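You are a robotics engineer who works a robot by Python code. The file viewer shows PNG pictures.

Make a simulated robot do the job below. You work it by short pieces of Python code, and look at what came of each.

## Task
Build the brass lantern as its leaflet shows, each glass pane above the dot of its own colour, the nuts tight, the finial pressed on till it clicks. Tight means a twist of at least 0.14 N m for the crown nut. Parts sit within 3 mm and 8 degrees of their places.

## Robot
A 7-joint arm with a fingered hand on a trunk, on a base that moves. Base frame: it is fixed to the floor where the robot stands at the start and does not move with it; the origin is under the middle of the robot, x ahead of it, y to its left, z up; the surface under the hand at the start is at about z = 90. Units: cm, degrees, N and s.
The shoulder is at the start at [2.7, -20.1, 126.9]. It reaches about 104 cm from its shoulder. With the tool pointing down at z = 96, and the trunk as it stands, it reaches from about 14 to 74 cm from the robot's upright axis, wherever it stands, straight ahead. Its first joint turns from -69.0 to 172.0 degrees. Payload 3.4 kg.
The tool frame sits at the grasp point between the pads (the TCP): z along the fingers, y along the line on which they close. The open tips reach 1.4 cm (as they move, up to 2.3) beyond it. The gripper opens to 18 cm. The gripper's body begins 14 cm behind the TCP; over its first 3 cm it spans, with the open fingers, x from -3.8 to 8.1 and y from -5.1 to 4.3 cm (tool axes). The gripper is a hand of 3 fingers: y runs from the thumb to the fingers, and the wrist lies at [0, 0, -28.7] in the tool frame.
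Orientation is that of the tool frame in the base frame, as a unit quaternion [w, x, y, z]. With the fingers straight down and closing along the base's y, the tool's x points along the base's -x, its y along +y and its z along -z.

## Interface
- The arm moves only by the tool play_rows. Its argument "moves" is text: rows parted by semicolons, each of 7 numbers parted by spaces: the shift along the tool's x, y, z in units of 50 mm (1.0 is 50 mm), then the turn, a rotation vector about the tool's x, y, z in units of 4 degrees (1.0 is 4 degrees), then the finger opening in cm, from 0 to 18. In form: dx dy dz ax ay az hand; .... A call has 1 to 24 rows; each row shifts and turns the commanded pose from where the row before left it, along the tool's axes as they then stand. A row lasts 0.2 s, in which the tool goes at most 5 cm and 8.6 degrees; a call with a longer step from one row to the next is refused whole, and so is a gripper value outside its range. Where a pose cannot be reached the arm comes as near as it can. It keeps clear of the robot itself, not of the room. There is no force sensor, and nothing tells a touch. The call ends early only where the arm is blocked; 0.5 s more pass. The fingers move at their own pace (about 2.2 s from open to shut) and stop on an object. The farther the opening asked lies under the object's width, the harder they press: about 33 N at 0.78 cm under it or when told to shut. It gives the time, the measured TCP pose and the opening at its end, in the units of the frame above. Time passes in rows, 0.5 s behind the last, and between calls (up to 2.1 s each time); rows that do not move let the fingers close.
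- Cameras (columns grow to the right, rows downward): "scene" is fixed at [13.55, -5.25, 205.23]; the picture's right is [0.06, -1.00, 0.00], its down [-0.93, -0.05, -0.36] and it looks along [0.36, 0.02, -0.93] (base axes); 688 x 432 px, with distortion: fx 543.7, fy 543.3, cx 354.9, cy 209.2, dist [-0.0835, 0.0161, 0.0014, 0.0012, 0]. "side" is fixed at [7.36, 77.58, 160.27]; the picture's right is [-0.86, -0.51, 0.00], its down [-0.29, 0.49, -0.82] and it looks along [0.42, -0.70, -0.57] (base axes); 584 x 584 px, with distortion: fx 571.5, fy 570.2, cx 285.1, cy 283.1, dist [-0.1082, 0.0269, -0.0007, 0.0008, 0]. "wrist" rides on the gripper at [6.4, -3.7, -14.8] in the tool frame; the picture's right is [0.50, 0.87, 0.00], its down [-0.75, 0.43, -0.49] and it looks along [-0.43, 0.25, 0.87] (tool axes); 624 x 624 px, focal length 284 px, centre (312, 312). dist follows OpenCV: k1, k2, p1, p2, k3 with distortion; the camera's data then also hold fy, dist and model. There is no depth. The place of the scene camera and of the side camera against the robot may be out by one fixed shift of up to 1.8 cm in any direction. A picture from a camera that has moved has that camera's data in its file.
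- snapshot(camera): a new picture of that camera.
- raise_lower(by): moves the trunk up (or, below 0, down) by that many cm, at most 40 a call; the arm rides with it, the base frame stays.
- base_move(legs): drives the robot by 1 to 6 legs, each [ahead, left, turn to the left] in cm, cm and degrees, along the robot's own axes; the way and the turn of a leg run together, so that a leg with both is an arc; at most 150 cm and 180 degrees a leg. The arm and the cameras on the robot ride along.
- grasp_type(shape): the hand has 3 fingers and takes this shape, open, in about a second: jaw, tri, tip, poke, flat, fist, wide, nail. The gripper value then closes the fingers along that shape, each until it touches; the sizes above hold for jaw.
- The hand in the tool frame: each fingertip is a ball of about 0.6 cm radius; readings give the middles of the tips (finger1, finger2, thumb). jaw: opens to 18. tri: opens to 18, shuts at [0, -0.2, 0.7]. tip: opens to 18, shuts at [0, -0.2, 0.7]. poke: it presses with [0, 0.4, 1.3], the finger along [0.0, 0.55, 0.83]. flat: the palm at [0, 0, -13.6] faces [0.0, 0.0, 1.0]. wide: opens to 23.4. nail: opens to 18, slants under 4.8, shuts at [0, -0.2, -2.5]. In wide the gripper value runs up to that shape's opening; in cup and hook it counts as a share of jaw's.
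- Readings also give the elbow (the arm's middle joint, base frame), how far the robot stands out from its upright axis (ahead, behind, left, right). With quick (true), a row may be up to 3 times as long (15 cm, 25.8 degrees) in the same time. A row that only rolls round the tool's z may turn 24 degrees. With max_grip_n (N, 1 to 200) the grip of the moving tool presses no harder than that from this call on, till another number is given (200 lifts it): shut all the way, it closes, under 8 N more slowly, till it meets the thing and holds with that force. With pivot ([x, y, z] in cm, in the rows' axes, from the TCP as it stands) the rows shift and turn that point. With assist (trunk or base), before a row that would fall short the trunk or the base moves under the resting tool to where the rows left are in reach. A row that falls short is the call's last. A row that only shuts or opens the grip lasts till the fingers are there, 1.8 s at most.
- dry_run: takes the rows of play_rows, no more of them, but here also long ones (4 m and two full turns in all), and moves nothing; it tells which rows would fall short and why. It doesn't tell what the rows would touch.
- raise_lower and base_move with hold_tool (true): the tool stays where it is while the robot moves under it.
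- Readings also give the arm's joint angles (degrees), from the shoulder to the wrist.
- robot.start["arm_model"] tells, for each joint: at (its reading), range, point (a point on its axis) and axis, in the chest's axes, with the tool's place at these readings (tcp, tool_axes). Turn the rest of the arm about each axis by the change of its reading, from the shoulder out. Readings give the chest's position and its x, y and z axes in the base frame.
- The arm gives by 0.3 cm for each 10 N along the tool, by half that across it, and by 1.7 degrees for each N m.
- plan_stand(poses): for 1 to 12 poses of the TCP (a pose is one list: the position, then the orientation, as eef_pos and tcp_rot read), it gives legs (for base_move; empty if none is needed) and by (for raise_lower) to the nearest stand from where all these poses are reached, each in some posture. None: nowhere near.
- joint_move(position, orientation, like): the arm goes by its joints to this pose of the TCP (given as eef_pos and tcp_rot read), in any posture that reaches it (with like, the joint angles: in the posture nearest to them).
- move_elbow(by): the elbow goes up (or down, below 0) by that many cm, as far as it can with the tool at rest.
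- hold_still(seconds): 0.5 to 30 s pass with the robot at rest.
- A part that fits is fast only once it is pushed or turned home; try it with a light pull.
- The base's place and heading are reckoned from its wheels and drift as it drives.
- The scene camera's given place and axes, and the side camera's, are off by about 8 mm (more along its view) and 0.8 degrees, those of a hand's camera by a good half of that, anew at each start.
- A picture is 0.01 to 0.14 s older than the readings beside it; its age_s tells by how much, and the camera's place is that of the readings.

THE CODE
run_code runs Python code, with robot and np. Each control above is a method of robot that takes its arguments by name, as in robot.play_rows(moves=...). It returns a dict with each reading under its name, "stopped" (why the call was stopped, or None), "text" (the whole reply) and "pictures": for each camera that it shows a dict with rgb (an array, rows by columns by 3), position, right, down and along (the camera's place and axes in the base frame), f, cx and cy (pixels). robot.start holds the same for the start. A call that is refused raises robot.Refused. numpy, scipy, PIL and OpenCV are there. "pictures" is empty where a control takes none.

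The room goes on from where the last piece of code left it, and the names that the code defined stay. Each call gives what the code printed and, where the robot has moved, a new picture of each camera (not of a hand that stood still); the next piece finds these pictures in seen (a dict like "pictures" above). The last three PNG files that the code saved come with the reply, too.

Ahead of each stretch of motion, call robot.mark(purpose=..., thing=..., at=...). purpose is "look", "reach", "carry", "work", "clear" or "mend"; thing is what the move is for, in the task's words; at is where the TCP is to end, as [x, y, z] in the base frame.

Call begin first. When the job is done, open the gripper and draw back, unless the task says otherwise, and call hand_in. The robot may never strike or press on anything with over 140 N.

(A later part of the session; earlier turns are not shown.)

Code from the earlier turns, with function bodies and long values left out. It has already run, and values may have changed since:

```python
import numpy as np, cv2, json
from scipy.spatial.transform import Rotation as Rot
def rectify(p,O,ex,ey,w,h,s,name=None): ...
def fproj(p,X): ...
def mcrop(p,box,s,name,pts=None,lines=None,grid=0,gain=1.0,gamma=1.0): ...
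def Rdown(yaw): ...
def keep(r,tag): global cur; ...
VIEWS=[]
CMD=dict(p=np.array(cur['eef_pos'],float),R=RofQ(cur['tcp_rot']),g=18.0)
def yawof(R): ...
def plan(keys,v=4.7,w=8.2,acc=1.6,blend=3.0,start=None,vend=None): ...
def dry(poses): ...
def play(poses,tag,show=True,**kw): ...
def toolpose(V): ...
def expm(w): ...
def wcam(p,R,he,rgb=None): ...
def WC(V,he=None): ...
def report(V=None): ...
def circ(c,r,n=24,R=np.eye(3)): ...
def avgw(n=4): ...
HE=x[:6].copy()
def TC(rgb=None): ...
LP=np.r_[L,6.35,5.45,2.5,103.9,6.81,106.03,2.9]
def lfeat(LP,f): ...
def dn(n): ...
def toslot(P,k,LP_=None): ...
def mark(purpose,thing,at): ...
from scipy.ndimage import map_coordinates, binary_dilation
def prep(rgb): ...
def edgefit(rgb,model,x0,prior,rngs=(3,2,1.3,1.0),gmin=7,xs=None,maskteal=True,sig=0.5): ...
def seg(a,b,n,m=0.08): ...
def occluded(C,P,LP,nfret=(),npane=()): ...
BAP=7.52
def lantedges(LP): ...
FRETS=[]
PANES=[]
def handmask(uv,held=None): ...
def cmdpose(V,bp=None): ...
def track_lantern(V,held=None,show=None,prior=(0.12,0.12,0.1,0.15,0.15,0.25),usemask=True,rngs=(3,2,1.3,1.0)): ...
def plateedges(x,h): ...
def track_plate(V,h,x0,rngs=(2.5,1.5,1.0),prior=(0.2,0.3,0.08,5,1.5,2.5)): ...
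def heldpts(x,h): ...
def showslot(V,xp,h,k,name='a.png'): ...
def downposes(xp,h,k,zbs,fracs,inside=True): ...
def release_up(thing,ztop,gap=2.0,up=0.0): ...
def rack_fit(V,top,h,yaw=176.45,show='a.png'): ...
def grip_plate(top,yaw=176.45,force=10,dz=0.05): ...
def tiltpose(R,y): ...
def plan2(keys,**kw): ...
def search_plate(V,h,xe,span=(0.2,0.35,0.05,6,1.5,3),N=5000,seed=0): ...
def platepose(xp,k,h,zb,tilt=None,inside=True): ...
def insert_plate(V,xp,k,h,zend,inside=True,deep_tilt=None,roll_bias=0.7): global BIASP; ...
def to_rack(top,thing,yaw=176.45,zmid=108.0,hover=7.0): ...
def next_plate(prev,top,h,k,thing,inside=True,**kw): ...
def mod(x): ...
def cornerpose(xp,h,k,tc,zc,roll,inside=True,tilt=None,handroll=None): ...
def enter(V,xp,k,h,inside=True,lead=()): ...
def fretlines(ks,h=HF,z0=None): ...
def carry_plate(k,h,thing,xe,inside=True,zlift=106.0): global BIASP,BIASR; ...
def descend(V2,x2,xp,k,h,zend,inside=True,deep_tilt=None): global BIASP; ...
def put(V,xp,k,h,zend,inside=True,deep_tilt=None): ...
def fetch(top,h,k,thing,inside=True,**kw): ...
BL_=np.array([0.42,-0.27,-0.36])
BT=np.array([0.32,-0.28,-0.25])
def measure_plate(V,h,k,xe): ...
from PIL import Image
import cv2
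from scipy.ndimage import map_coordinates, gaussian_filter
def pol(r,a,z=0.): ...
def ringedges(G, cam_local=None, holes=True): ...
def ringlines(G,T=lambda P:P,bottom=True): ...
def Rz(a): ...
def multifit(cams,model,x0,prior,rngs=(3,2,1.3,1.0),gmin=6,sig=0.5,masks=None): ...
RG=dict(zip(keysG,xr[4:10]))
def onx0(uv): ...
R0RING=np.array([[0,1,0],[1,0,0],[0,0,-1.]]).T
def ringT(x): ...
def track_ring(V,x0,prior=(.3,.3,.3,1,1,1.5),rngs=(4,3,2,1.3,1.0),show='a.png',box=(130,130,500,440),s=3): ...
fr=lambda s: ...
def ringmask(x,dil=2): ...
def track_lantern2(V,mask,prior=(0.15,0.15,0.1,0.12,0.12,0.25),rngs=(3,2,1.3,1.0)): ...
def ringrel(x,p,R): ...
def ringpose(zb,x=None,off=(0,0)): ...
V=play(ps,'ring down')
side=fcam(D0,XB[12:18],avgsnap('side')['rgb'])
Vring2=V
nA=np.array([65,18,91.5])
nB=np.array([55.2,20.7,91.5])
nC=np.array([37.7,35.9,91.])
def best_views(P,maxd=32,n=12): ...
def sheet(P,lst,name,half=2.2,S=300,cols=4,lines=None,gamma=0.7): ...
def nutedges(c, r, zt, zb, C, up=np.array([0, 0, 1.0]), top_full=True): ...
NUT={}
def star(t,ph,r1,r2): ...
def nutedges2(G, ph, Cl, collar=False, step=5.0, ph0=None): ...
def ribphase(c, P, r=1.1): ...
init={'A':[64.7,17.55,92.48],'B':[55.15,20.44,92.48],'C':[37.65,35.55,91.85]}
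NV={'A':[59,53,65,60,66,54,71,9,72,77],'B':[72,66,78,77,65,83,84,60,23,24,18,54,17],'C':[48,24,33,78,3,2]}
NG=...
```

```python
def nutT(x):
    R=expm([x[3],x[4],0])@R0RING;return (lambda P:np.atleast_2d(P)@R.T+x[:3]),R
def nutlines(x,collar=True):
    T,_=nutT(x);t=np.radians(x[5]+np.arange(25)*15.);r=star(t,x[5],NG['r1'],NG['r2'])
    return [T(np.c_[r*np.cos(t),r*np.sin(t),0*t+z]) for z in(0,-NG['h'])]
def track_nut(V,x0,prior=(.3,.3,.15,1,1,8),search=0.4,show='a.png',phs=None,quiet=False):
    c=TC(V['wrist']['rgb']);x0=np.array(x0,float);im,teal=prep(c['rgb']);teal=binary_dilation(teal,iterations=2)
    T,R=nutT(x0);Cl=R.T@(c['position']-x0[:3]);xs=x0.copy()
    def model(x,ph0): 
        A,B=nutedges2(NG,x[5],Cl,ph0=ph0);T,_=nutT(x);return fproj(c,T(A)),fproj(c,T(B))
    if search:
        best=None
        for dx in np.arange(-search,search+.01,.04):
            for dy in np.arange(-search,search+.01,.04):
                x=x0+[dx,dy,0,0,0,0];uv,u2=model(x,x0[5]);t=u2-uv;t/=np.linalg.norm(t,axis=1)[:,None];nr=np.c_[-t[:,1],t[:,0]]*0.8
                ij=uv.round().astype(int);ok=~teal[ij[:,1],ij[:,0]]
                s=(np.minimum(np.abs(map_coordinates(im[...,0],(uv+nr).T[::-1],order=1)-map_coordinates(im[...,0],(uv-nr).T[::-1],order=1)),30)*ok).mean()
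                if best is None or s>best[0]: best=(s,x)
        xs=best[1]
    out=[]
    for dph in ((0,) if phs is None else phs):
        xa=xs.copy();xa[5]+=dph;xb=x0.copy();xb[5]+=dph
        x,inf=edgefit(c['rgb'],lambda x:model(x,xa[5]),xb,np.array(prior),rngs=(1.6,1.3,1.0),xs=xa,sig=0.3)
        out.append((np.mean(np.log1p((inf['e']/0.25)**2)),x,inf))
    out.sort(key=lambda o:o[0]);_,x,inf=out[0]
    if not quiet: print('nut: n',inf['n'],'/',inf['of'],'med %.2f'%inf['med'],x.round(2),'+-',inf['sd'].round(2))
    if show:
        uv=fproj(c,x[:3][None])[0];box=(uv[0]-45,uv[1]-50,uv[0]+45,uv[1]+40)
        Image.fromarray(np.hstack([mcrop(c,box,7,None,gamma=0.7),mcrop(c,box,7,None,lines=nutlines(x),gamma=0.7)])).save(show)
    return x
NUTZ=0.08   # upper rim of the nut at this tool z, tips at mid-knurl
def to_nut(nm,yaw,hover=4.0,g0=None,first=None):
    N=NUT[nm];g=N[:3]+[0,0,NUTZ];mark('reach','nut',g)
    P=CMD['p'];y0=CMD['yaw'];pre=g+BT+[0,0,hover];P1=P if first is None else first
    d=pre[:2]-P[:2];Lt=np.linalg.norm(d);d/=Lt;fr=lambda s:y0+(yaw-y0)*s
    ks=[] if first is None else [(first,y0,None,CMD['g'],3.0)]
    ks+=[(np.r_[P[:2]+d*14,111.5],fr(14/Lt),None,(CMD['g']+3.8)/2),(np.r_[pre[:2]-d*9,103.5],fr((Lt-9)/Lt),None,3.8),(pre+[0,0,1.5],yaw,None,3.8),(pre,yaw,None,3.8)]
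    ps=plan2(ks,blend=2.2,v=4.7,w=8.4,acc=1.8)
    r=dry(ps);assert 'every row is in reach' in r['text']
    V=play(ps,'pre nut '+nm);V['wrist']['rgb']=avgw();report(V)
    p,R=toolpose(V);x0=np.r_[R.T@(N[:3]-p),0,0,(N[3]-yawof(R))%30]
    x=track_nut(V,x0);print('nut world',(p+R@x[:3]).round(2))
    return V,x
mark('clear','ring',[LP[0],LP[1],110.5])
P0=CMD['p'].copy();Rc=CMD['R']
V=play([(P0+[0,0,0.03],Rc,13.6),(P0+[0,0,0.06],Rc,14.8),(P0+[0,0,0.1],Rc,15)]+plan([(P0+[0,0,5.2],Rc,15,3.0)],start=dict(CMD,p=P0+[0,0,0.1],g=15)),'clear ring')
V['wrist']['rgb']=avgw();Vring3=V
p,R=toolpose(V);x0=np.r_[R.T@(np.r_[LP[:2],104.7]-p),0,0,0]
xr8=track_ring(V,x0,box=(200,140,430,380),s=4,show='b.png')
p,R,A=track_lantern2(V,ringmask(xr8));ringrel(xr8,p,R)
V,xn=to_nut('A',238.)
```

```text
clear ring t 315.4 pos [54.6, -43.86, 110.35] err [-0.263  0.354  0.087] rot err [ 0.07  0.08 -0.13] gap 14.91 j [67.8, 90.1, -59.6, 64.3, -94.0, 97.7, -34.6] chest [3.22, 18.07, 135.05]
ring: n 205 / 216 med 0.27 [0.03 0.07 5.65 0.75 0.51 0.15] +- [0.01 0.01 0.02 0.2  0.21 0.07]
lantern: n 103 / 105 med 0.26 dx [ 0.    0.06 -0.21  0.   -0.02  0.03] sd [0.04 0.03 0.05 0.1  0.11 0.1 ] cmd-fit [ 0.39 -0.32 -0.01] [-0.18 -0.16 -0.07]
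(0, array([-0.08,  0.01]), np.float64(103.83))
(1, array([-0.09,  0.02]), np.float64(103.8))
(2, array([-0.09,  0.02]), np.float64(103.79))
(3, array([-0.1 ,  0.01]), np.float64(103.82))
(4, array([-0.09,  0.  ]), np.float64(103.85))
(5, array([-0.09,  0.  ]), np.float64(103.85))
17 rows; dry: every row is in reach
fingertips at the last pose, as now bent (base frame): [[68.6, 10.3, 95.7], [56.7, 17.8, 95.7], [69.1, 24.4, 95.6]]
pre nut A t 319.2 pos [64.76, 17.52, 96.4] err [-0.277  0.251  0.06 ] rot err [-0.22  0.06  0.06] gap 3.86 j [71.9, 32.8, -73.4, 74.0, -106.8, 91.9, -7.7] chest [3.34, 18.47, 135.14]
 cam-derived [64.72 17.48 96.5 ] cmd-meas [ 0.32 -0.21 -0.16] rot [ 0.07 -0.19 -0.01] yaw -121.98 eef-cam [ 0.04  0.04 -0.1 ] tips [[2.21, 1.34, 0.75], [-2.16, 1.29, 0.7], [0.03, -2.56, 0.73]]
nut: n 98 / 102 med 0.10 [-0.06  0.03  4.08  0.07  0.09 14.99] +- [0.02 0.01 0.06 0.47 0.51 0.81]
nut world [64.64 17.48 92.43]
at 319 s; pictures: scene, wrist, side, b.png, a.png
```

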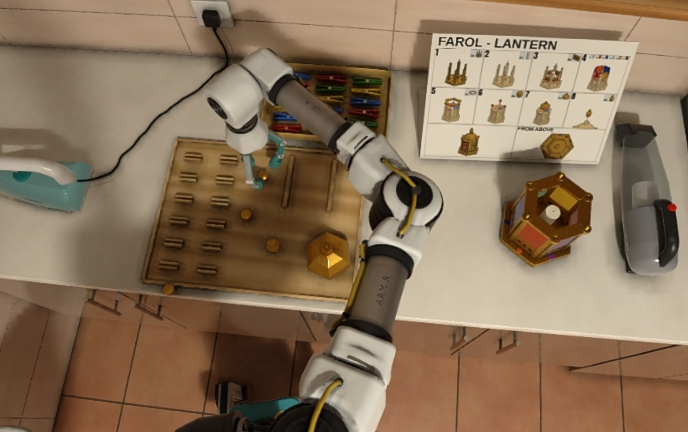

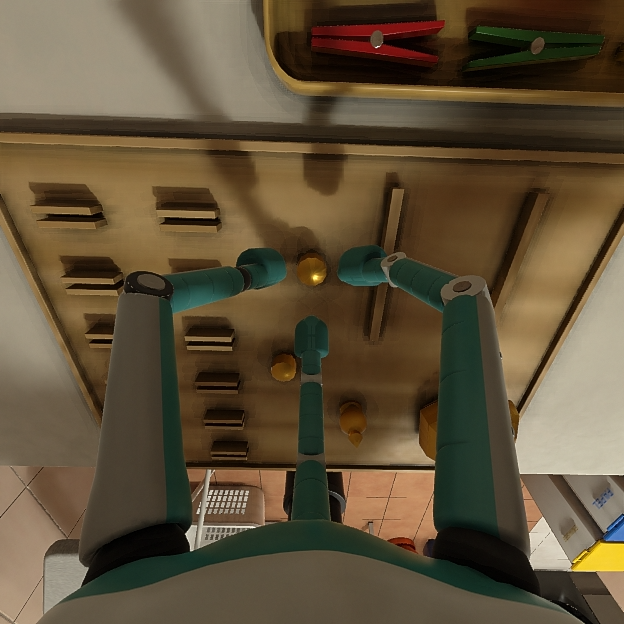

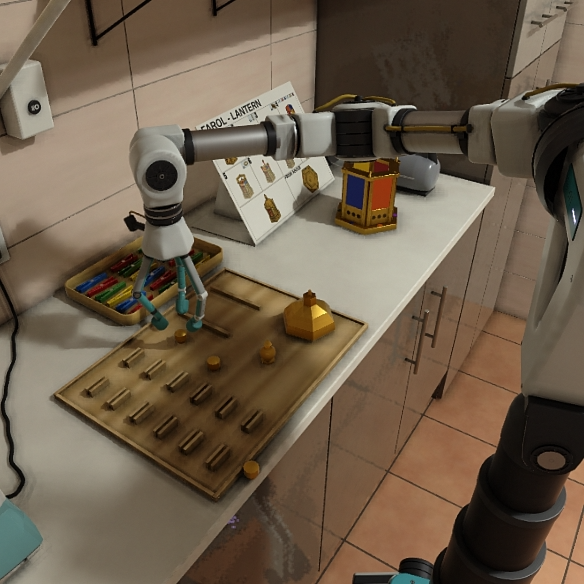

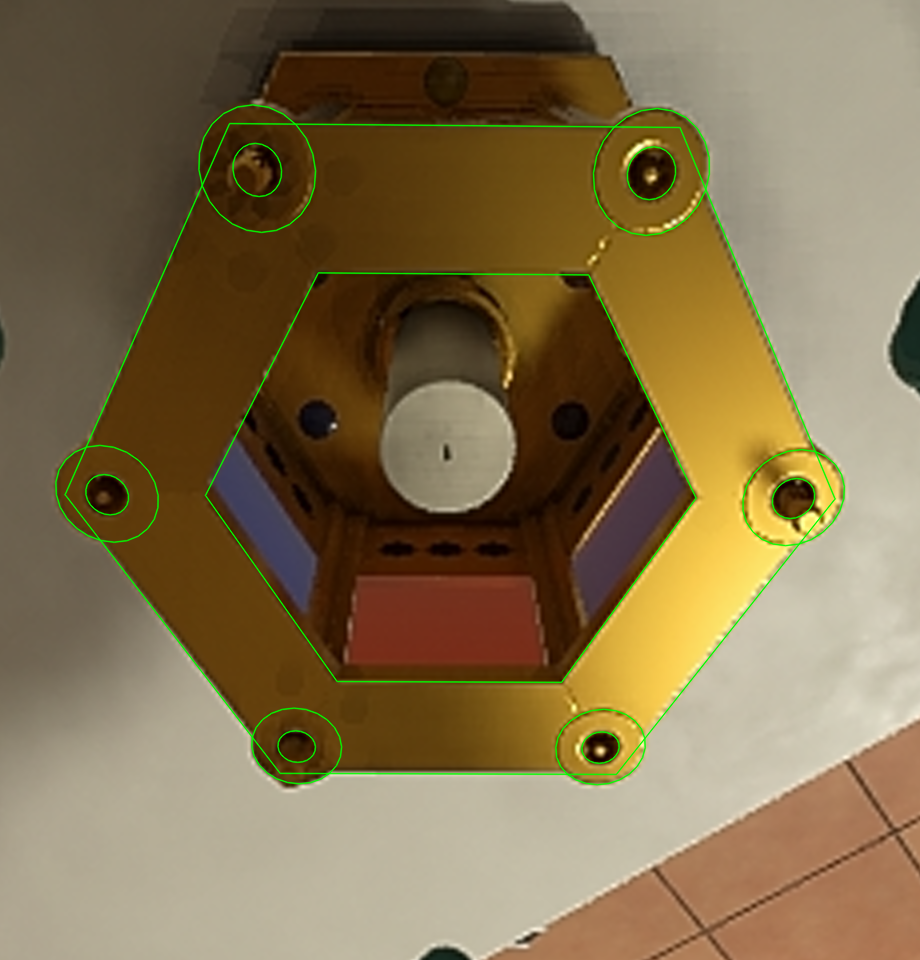

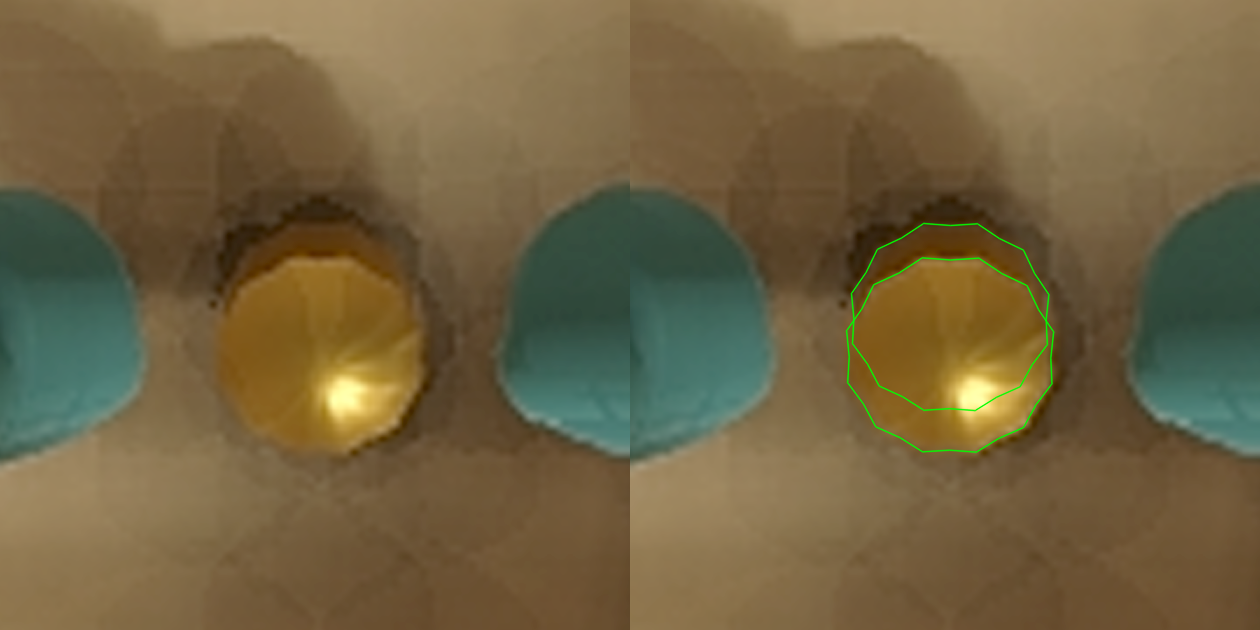

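```python
AX=np.array([-0.04,0.04])
def grip_nut(V,x,force=15,gap=3.3):
    p,R=toolpose(V)
    tgt=CMD['p']+R@[x[0]-AX[0],x[1]-AX[1],0]+[0,0,-(x[2]-NUTZ)]
    yy=CMD['yaw']
    ps=plan([(tgt+[0,0,1.8],yy,3.6),(tgt,yy,gap,1.4)],blend=0.9)
    V=play(ps,'at nut');V['wrist']['rgb']=avgw()
    x2=track_nut(V,np.r_[AX,NUTZ,0,0,x[5]],show='b.png')
    if np.abs(x2[:2]-AX).max()>0.25 or abs(x2[2]-NUTZ)>0.25: print('CHECK');return V,x2
    V=play([(CMD['p'],CMD['R'],0.8)]*2,'grip nut',max_grip_n=force);V['wrist']['rgb']=avgw();print(V['tips'].tolist())
    x3=track_nut(V,x2,prior=(.3,.3,.1,2,2,8),search=0.2,show='c.png')
    return V,x3
V,xn2=grip_nut(V,xn)
```

```text
at nut t 321.1 pos [64.82, 17.59, 92.53] err [-0.206  0.297  0.185] rot err [-0.11  0.03  0.06] gap 3.31 j [69.1, 32.0, -74.4, 71.9, -108.4, 88.2, -8.6] chest [3.33, 18.46, 135.14]
nut: n 101 / 102 med 0.09 [-0.06  0.08 -0.    0.39  0.42 14.52] +- [0.01 0.01 0.03 0.4  0.39 0.62]
grip nut t 322.4 pos [64.8, 17.51, 92.27] err [-0.226  0.217 -0.075] rot err [-0.11  0.03  0.06] gap 2.01 j [69.1, 32.0, -74.4, 71.9, -108.4, 88.2, -8.7] chest [3.34, 18.46, 135.14]
[[1.35, 0.62, 0.56], [-1.41, 0.81, 0.74], [0.02, -1.18, 0.49]]
nut: n 71 / 102 med 0.09 [-0.12  0.33 -0.2   3.26  1.17 18.74] +- [0.02 0.01 0.04 0.69 0.52 0.72]
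at 322 s; pictures: scene, wrist, side, b.png, c.png
```

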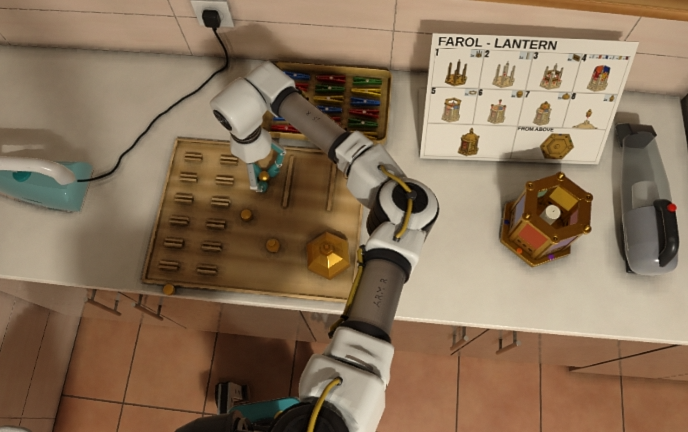

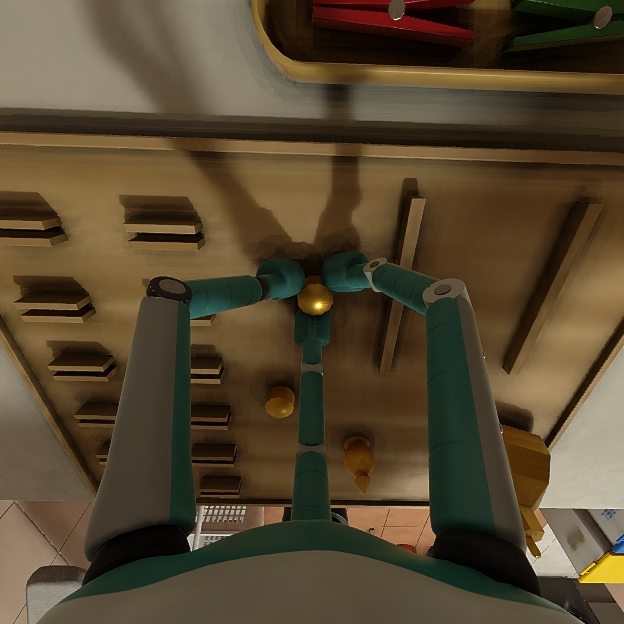

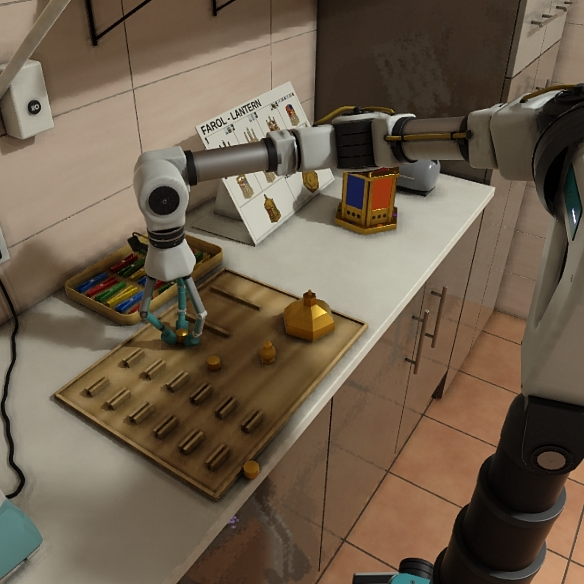

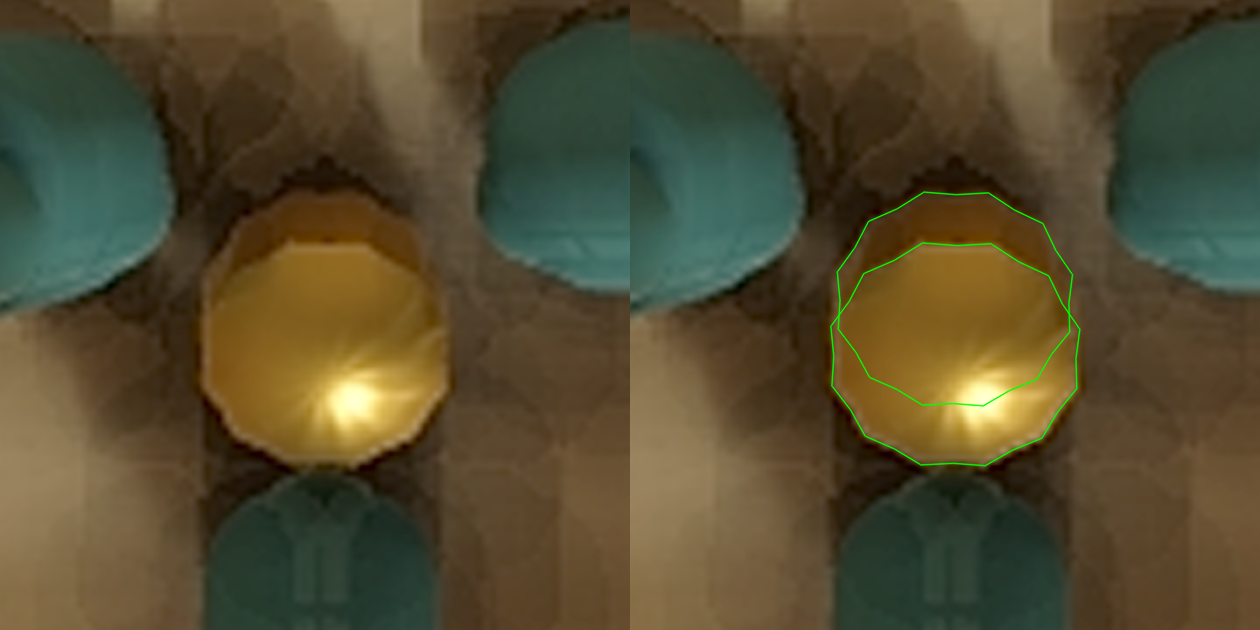

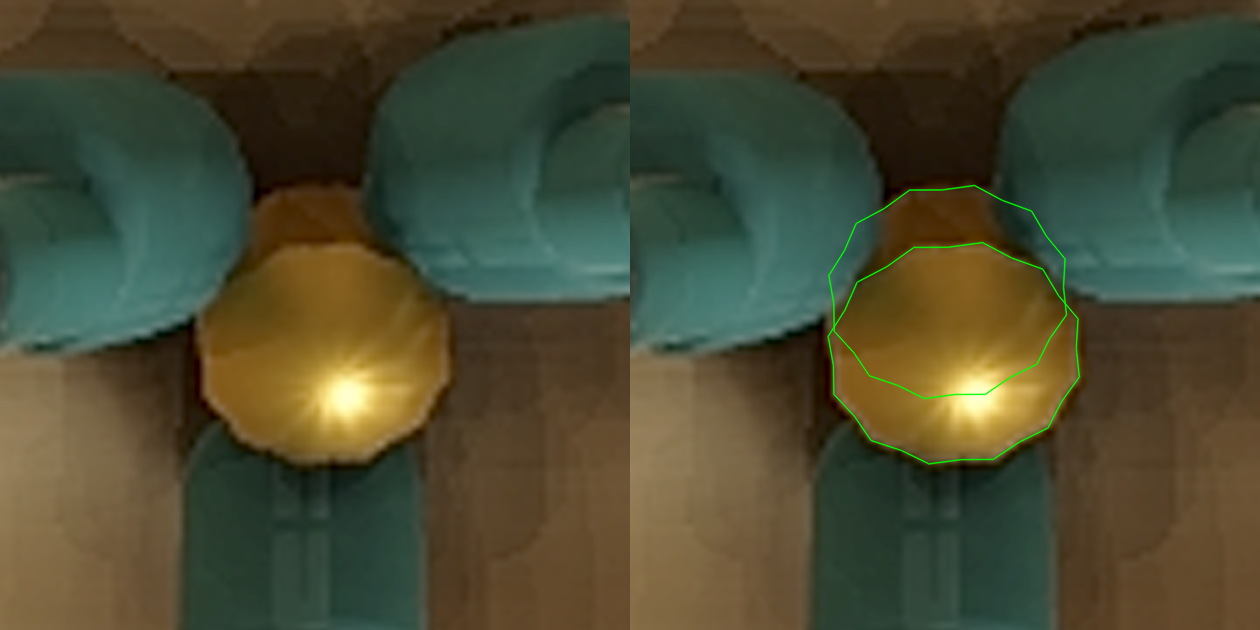

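```python
Vn1=V
x=xn2.copy()
for i in range(3): x=track_nut(V,x,prior=(.3,.3,.3,6,6,8),search=0,show='a.png')
xn3=x
print(cur['text'])
for Vv in VIEWS:
    if Vv['tag'].startswith('grip'): print(Vv['tag'],Vv['gap'],Vv['tips'].tolist())
```

```text
nut: n 72 / 102 med 0.08 [-0.1   0.32 -0.24  3.89  1.18 18.84] +- [0.02 0.01 0.04 0.69 0.53 0.72]
nut: n 72 / 102 med 0.08 [-0.1   0.32 -0.24  3.9   1.18 18.85] +- [0.02 0.01 0.04 0.69 0.53 0.72]
nut: n 72 / 102 med 0.08 [-0.1   0.32 -0.24  3.9   1.18 18.85] +- [0.02 0.01 0.04 0.69 0.53 0.72]
time: 322.4
eef_pos: [64.8, 17.51, 92.27]
tcp_rot: [0.001, 0.961, -0.275, 0.0]
finger_gap: 2.01
shape: jaw
fingertips: [[1.35, 0.62, 0.56], [-1.41, 0.81, 0.74], [0.02, -1.18, 0.49]]
joint angles: [69.1, 32.0, -74.4, 71.9, -108.4, 88.2, -8.7]
elbow: [44.07, -11.28, 123.59]
joints allow a turn about the tool's z of: [200.0, -160.0]
trunk travel left (down, up): [-45.9, 8.4]
robot x, y, heading: [2.95, 18.67, 11.6]
stands out: [70.5, 27.3, 24.8, 46.5]
chest position: [3.34, 18.46, 135.14]
chest axes: [[0.9795, 0.2013, -0.0073], [-0.2013, 0.9795, 0.0038], [0.008, -0.0022, 1.0]]
grip candle 3.12 [[1.53, 0.91, 0.68], [-1.53, 0.91, 0.62], [-0.07, -1.89, 0.53]]
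grip F1 0.47 [[0.39, 0.16, 0.6], [-0.27, 0.08, 0.65], [-0.01, -0.96, 0.62]]
grip 0.38 [[0.43, 0.42, 0.7], [-0.53, 0.4, 0.6], [-0.02, -0.83, 0.68]]
grip 0.53 [[0.39, 0.44, 0.79], [-0.38, 0.46, 0.61], [-0.04, -0.82, 0.56]]
grip 0.42 [[0.58, 0.3, 0.6], [-0.37, 0.27, 0.75], [-0.03, -0.93, 0.69]]
grip 0.14 [[0.55, 0.47, 0.69], [-0.44, 0.41, 0.71], [-0.06, -0.8, 0.77]]
grip 0.73 [[0.41, 0.33, 0.55], [-0.58, 0.29, 0.59], [0.03, -0.86, 0.57]]
grip 0.31 [[0.43, 0.31, 0.81], [-0.37, 0.37, 0.65], [0.01, -0.82, 0.71]]
grip 0.42 [[0.54, 0.42, 0.67], [-0.39, 0.31, 0.68], [-0.01, -0.82, 0.68]]
grip 0.36 [[0.49, 0.37, 0.73], [-0.4, 0.42, 0.66], [-0.04, -0.81, 0.67]]
grip 0.01 [[0.53, 0.48, 0.65], [-0.45, 0.45, 0.67], [0.06, -0.58, 0.72]]
grip 0.31 [[0.51, 0.5, 0.64], [-0.55, 0.52, 0.67], [0.04, -0.68, 0.71]]
grip 0.53 [[0.47, 0.37, 0.56], [-0.42, 0.43, 0.66], [0.02, -0.86, 0.64]]
grip ring 12.58 [[6.01, 3.56, 0.67], [-5.94, 3.52, 0.83], [-0.01, -6.9, 0.67]]
grip nut 2.01 [[1.35, 0.62, 0.56], [-1.41, 0.81, 0.74], [0.02, -1.18, 0.49]]
at 322 s; pictures: a.png
```

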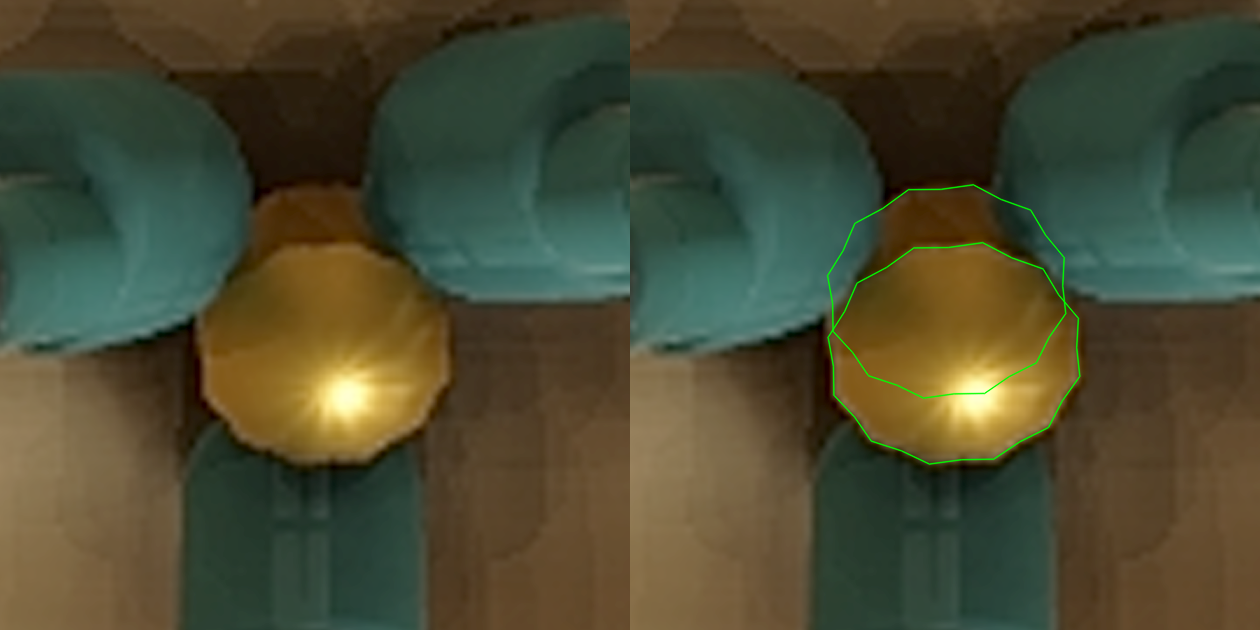

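```python
ST={k:lfeat(LP,('st',k)) for k in (0,2,4)};print(ST)
mark('carry','nut',np.r_[ST[2][:2],107.5])
P=CMD['p'].copy()
ps=plan([(P+[0,0,2.5],CMD['R'],0.8,1.2)])
V=play(ps,'lift nut',max_grip_n=6);V['wrist']['rgb']=avgw();print(V['tips'].tolist())
x=track_nut(V,xn3,prior=(.3,.3,.3,6,6,8),search=0.3,show=None)
xn4=track_nut(V,x,prior=(.3,.3,.3,6,6,8),search=0)
```

```text
{0: array([ 61.122, -45.153, 106.097]), 2: array([ 52.094, -37.574, 106.097]), 4: array([ 50.044, -49.182, 106.097])}
lift nut t 323.6 pos [64.75, 17.43, 94.81] err [-0.276  0.137 -0.035] rot err [-0.11  0.03  0.06] gap 1.97 j [70.8, 32.5, -73.9, 73.3, -107.4, 90.4, -8.0] chest [3.35, 18.45, 135.14]
[[1.19, 0.84, 0.79], [-1.51, 0.79, 0.78], [0.01, -1.29, 0.59]]
nut: n 78 / 102 med 0.09 [-0.21  0.27 -0.1   1.24  0.68 14.74] +- [0.02 0.01 0.04 0.7  0.52 0.75]
nut: n 79 / 102 med 0.09 [-0.21  0.27 -0.09  1.27  0.63 14.6 ] +- [0.02 0.01 0.04 0.69 0.52 0.75]
at 324 s; pictures: scene, wrist, side, a.png
```

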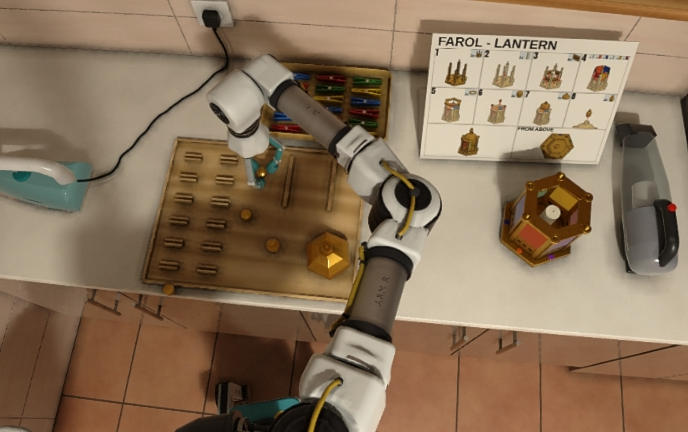

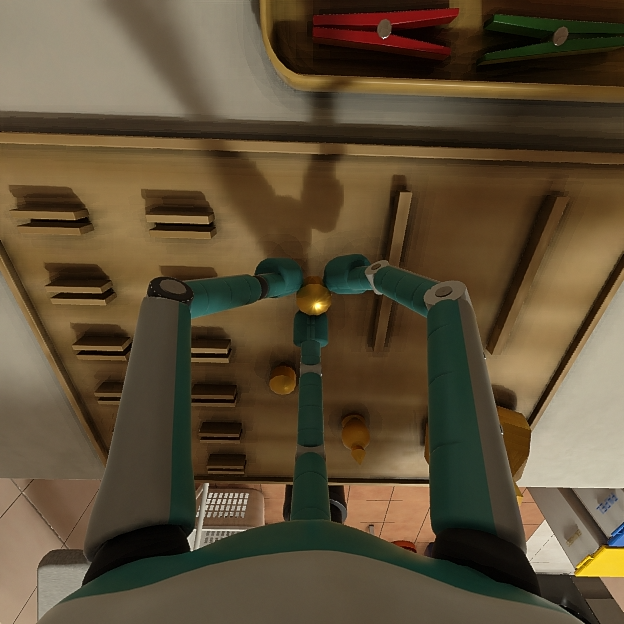

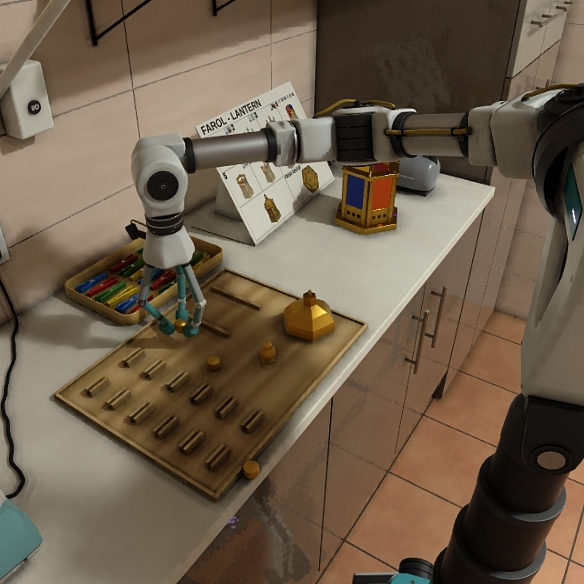

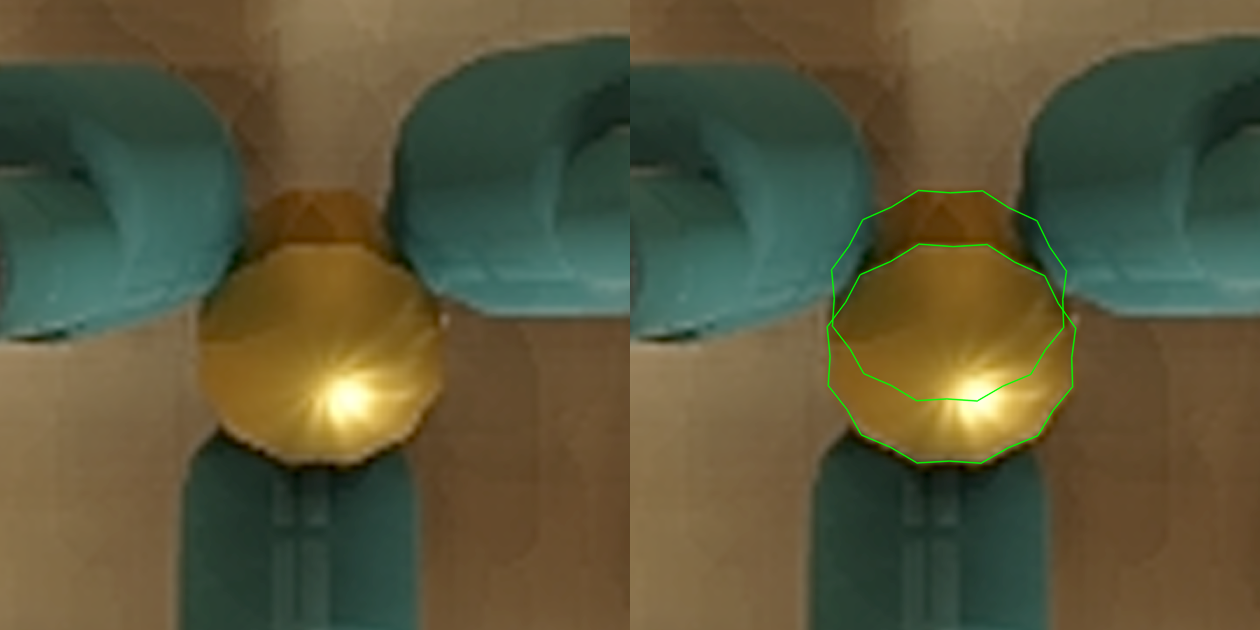

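```python
print([ (j['at'],j['range']) for j in robot.start['arm_model']['joints']] if 'joints' in robot.start['arm_model'] else robot.start['arm_model'])
NH=2.0
def carry_nut(k,x,yaw,hov=2.3):
    P=CMD['p'].copy();y0=CMD['yaw']
    over=np.r_[ST[k][:2],106.0+hov+NH]+BL_-Rdown(yaw)@x[:3];over[2]+=0.15
    d=over[:2]-P[:2];Lt=np.linalg.norm(d);d/=Lt;fr=lambda s:y0+(yaw-y0)*(0.1+0.9*s/Lt)
    ps=plan2([(P+[0,0,6],fr(0),None,0.8),(np.r_[P[:2]+d*(Lt-32),110.0],fr(Lt-32),None,0.8),(np.r_[over[:2]-d*10,112.3],fr(Lt-7),None,0.8),(over+[0,0,1.2],yaw,None,0.8,3.0),(over,yaw,None,0.8,1.5)],blend=2.0,v=4.5,w=8.4,acc=1.5)
    r=dry(ps);assert 'every row is in reach' in r['text']
    V=play(ps,'nut over');V['wrist']['rgb']=avgw();report(V)
    x=track_nut(V,x,prior=(.3,.3,.2,3,3,8),search=0.12)
    return V,x
V,xn5=carry_nut(2,xn4,330.)
print(cur['text'])
```

```text
{'at': [113.8, 47.64, -83.99, 96.01, -71.85, 110.44, 142.48], 'range': [[-66.0, 170.0], [-23.0, 147.0], [-147.0, 147.0], [2.0, 144.0], [-164.0, 164.0], [-115.0, 115.0], [-172.0, 172.0]], 'point': [[1.64, -12.05, 0.11], [1.63, -19.54, 0.14], [8.74, -28.05, 3.34], [27.35, -45.77, 12.05], [35.9, -39.43, 17.16], [44.2, -17.38, 25.67], [44.36, -17.42, 20.17]], 'axis': [[-0.0001, -1.0, 0.0044], [0.4061, -0.0041, -0.9138], [0.6157, -0.7377, 0.2769], [-0.4746, -0.0666, 0.8777], [0.5612, 0.7453, 0.36], [-0.7922, 0.6096, -0.0272], [0.0286, -0.0074, -0.9996]], 'slides': [False, False, False, False, False, False, False], 'tcp': [45.02, -17.59, -3.04], 'tool_axes': [[-0.9996, 0.0008, -0.0286], [0.001, 1.0, -0.0074], [0.0286, -0.0074, -0.9996]]}
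18 rows; dry: every row is in reach
fingertips at the last pose, as now bent (base frame): [[53.4, -36.6, 109.4], [52.0, -38.9, 109.4], [51.0, -36.6, 109.5]]
nut over t 327.9 pos [52.08, -37.26, 110.1] err [-0.304  0.263  0.099] rot err [-0.26 -0.02 -0.16] gap 2.12 j [70.5, 95.6, -66.3, 81.2, -89.4, 94.2, -152.3] chest [3.13, 18.02, 135.12]
 cam-derived [ 52.04 -37.26 110.11] cmd-meas [ 0.35 -0.27 -0.11] rot [ 0.3  -0.03 -0.05] yaw -29.95 eef-cam [ 0.04 -0.   -0.01] tips [[1.35, 0.79, 0.75], [-1.37, 0.81, 0.73], [0.01, -1.39, 0.66]]
nut: n 89 / 102 med 0.08 [-0.14  0.27 -0.08  2.88  0.33 14.67] +- [0.02 0.01 0.04 0.59 0.55 0.76]
time: 327.9
eef_pos: [52.08, -37.26, 110.1]
tcp_rot: [0.002, 0.867, 0.499, -0.001]
finger_gap: 2.12
shape: jaw
fingertips: [[1.35, 0.79, 0.75], [-1.37, 0.81, 0.73], [0.01, -1.39, 0.66]]
joint angles: [70.5, 95.6, -66.3, 81.2, -89.4, 94.2, -152.3]
elbow: [16.35, -38.18, 136.56]
joints allow a turn about the tool's z of: [320.0, -10.0]
trunk travel left (down, up): [-45.9, 8.4]
robot x, y, heading: [2.94, 18.67, 11.6]
stands out: [43.8, 27.3, 24.8, 75.8]
chest position: [3.13, 18.02, 135.12]
chest axes: [[0.9795, 0.2013, -0.005], [-0.2013, 0.9795, 0.007], [0.0063, -0.0059, 1.0]]
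at 328 s; pictures: scene, wrist, side, a.png
```

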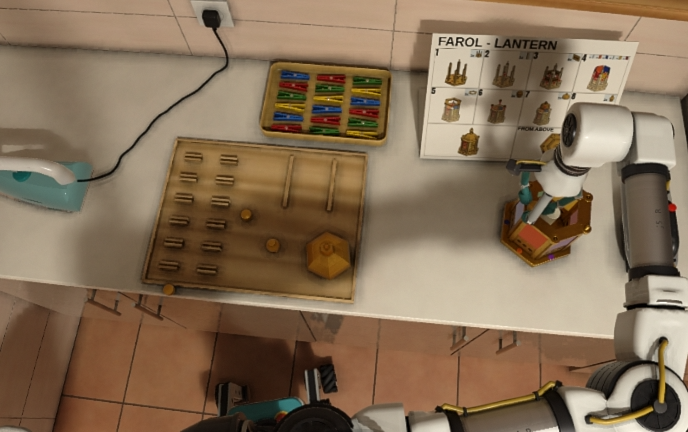

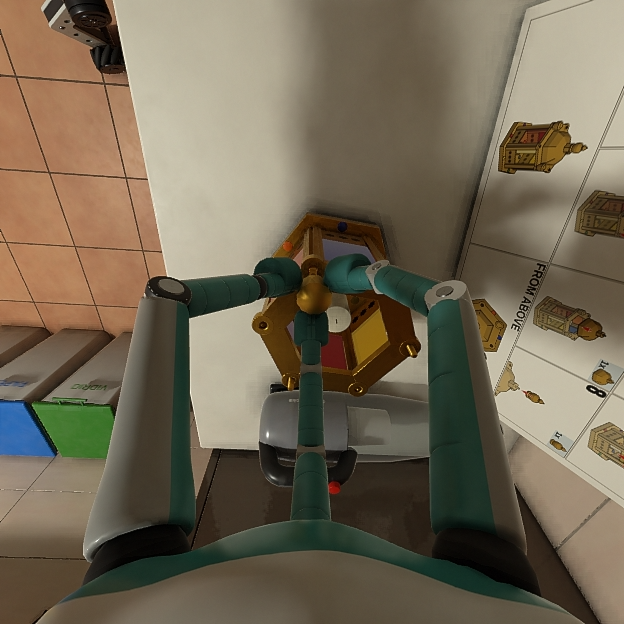

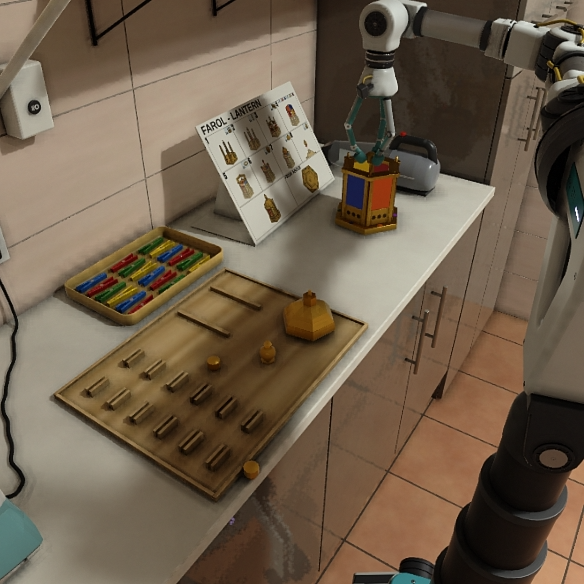

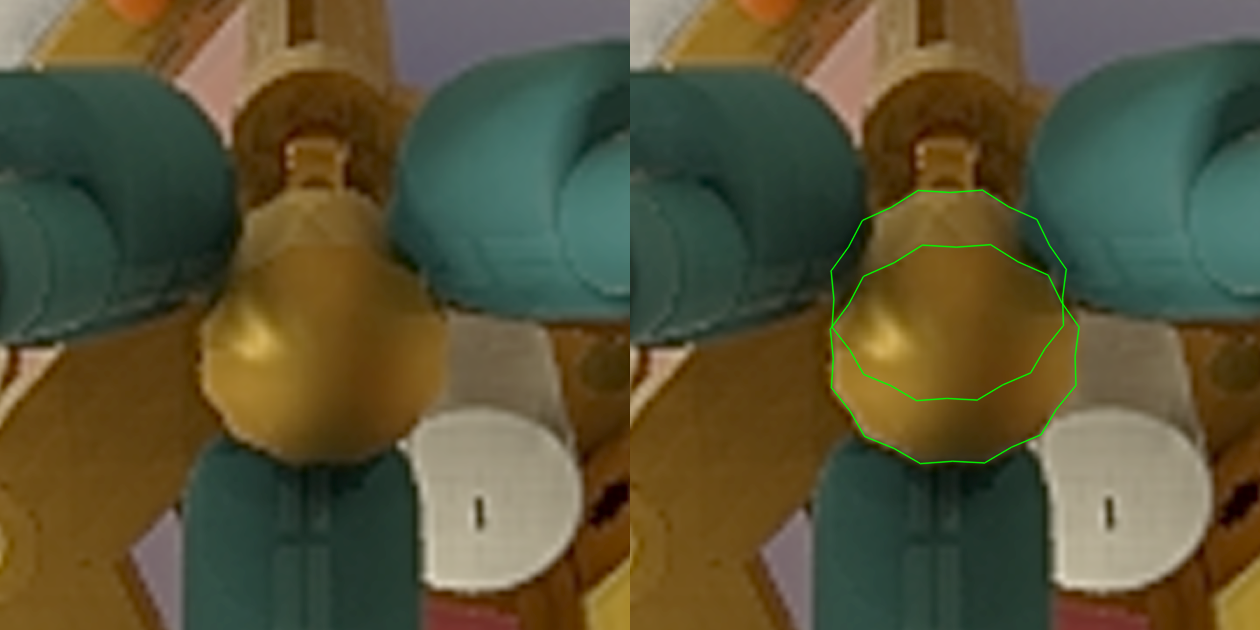

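```python
RINGW=np.r_[LP[0]-0.07,LP[1]+0.02,104.64];RINGPHI=LP[3]
def fingermask(V,nut=True,dil=2):
    im,teal=prep(V['wrist']['rgb']);m=teal.astype(np.uint8)
    for poly in ([(0,624),(0,600),(80,555),(143,300),(143,275),(192,275),(255,268),(275,298),(192,320),(195,540)],[(624,624),(624,600),(530,555),(472,285),(445,277),(385,256),(362,262),(365,290),(425,320),(428,540)],[(297,340),(327,340),(332,524),(291,524)]):
        cv2.fillPoly(m,[np.array(poly)],1)
    if nut is not None and nut is not True:
        cv2.fillConvexPoly(m,cv2.convexHull(np.round(fproj(TC(),np.vstack(nutlines(nut)))).astype(np.int32)),1)
    m=cv2.dilate(m,np.ones((2*dil+1,2*dil+1),np.uint8))
    return lambda uv:m[np.clip(uv[:,1].round().astype(int),0,623),np.clip(uv[:,0].round().astype(int),0,623)]>0
NUTS=[]   # studs that carry a nut
def track_top(V,nut=None,prior=(0.2,0.2,0.12,0.12,0.12,0.3),rngs=(3,2,1.3,1.0),show=None,init=None,mask=None,quiet=False):
    p0,R0=toolpose(V);p1,R1=cmdpose(V)
    if np.linalg.norm(p0-p1)<0.3: p0=(p0+p1)/2
    if init is not None: p0,R0=init
    c=wcam(p0,R0,HE);C=c['position'];Rr=Rz(RINGPHI)
    A,B=ringedges(RG,Rr.T@(C-RINGW));A=A@Rr.T+RINGW;B=B@Rr.T+RINGW
    k=np.ones(len(A),bool)
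    def vocc(P,cx,r,z0,z1):
        D=C-P;t=np.clip(((cx-P[:,:2])*D[:,:2]).sum(1)/np.maximum((D[:,:2]**2).sum(1),1e-9),np.clip((z0-P[:,2])/D[:,2],0,1),np.clip((z1-P[:,2])/D[:,2],0,1))
        return np.linalg.norm(P[:,:2]+t[:,None]*D[:,:2]-cx,axis=1)<r
    A2,B2=lantedges(LP);k2=~occluded(C,A2,LP,FRETS,PANES)
    for j in range(6):
        if toslot(C,j)[0,0]>BAP-0.5: k2[240+12*j:240+12*j+12]=False
    rm=ringmask(np.r_[R0.T@(RINGW-p0),np.degrees(Rot.from_matrix(R0.T@Rr@R0RING.T).as_rotvec())])
    k2&=~rm(fproj(c,A2));A=np.vstack([A,A2[k2]]);B=np.vstack([B,B2[k2]])
    k=~(mask or fingermask(V,nut))(fproj(c,A))
    for j in (0,2,4): k&=~(vocc(A,ST[j][:2],1.25,105.2,107.3) if j in NUTS else vocc(A,ST[j][:2],0.5,104.6,106.1))
    A,B=A[k],B[k]
    def model(x):
        c=wcam(p0+x[:3],expm(x[3:])@R0,HE);return fproj(c,A),fproj(c,B)
    x,inf=edgefit(V['wrist']['rgb'],model,np.zeros(6),np.array(prior),rngs=rngs)
    p,R=p0+x[:3],expm(x[3:])@R0;V['fit']=(p,R)
    if not quiet: print('top: n',inf['n'],'/',inf['of'],'med %.2f'%inf['med'],'p',p.round(2),'yaw %.2f'%yawof(R),'sd',inf['sd'].round(2),'cmd-fit',(V['cmd']['p']-p).round(2),np.degrees(Rot.from_matrix(V['cmd']['R']@R.T).as_rotvec()).round(2),'read-fit',(toolpose(V)[0]-p).round(2))
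    if show:
        c=wcam(p,R,HE,V['wrist']['rgb']);uv=fproj(c,A);box=(uv[:,0].min()-12,uv[:,1].min()-12,uv[:,0].max()+12,uv[:,1].max()+12)
        mcrop(c,box,min(6,1150/(box[2]-box[0]),1150/(box[3]-box[1])),show,pts=A,lines=[circ(ST[j]+[0,0,dz],r) for j in (0,2,4) for dz,r in((0,0.2),(-0.15,0.3))],gamma=0.7)
    return p,R
p,R=track_top(V,xn5,show='a.png')
T,Rn=nutT(xn5);bot=p+R@T([0,0,-NH])[0];print('nut bottom',bot.round(2),'stud',ST[2].round(2),'axis',(R@Rn)[:,2].round(3))
lst=[]
for Vv in (Vring2,Vring3,V):
    pp,RR=track_top(Vv,None if Vv is not V else xn5,mask=None if Vv is V else (lambda uv:np.zeros(len(uv),bool)));lst.append(wcam(pp,RR,HE,Vv['wrist']['rgb']))
ims=[]
for j in (0,2,4):
    sheet(ST[j]-[0,0,0.5],[(c,j) for c in lst],'t.png',half=1.2,S=330,cols=3,lines=[circ(ST[j]+[0,0,dz],r) for dz,r in((0,0.2),(-0.15,0.3),(-1.45,0.3))]);ims.append(np.array(Image.open('t.png')))
Image.fromarray(np.vstack(ims)).save('b.png')
```

```text
top: n 162 / 164 med 0.33 p [ 51.9  -37.09 110.07] yaw -30.12 sd [0.02 0.02 0.03 0.08 0.08 0.11] cmd-fit [ 0.48 -0.43 -0.06] [0.51 0.13 0.12] read-fit [ 0.13 -0.17  0.04]
nut bottom [ 51.99 -37.3  108.15] stud [ 52.09 -37.57 106.1 ] axis [ 0.038 -0.021  0.999]
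top: n 235 / 246 med 0.28 p [ 54.42 -43.94 104.99] yaw -159.94 sd [0.01 0.01 0.01 0.05 0.05 0.05] cmd-fit [ 0.44 -0.28  0.07] [-0.27  0.09  0.02] read-fit [ 0.13 -0.02  0.08]
top: n 240 / 247 med 0.22 p [ 54.49 -43.88 110.31] yaw -159.86 sd [0.01 0.01 0.02 0.05 0.05 0.06] cmd-fit [ 0.37 -0.34 -0.05] [-0.08 -0.11 -0.06] read-fit [ 0.01 -0.09  0.03]
top: n 162 / 164 med 0.33 p [ 51.9  -37.09 110.07] yaw -30.12 sd [0.02 0.02 0.03 0.08 0.08 0.11] cmd-fit [ 0.48 -0.43 -0.06] [0.51 0.13 0.12] read-fit [ 0.13 -0.17  0.04]
at 328 s; pictures: a.png, t.png, b.png
```

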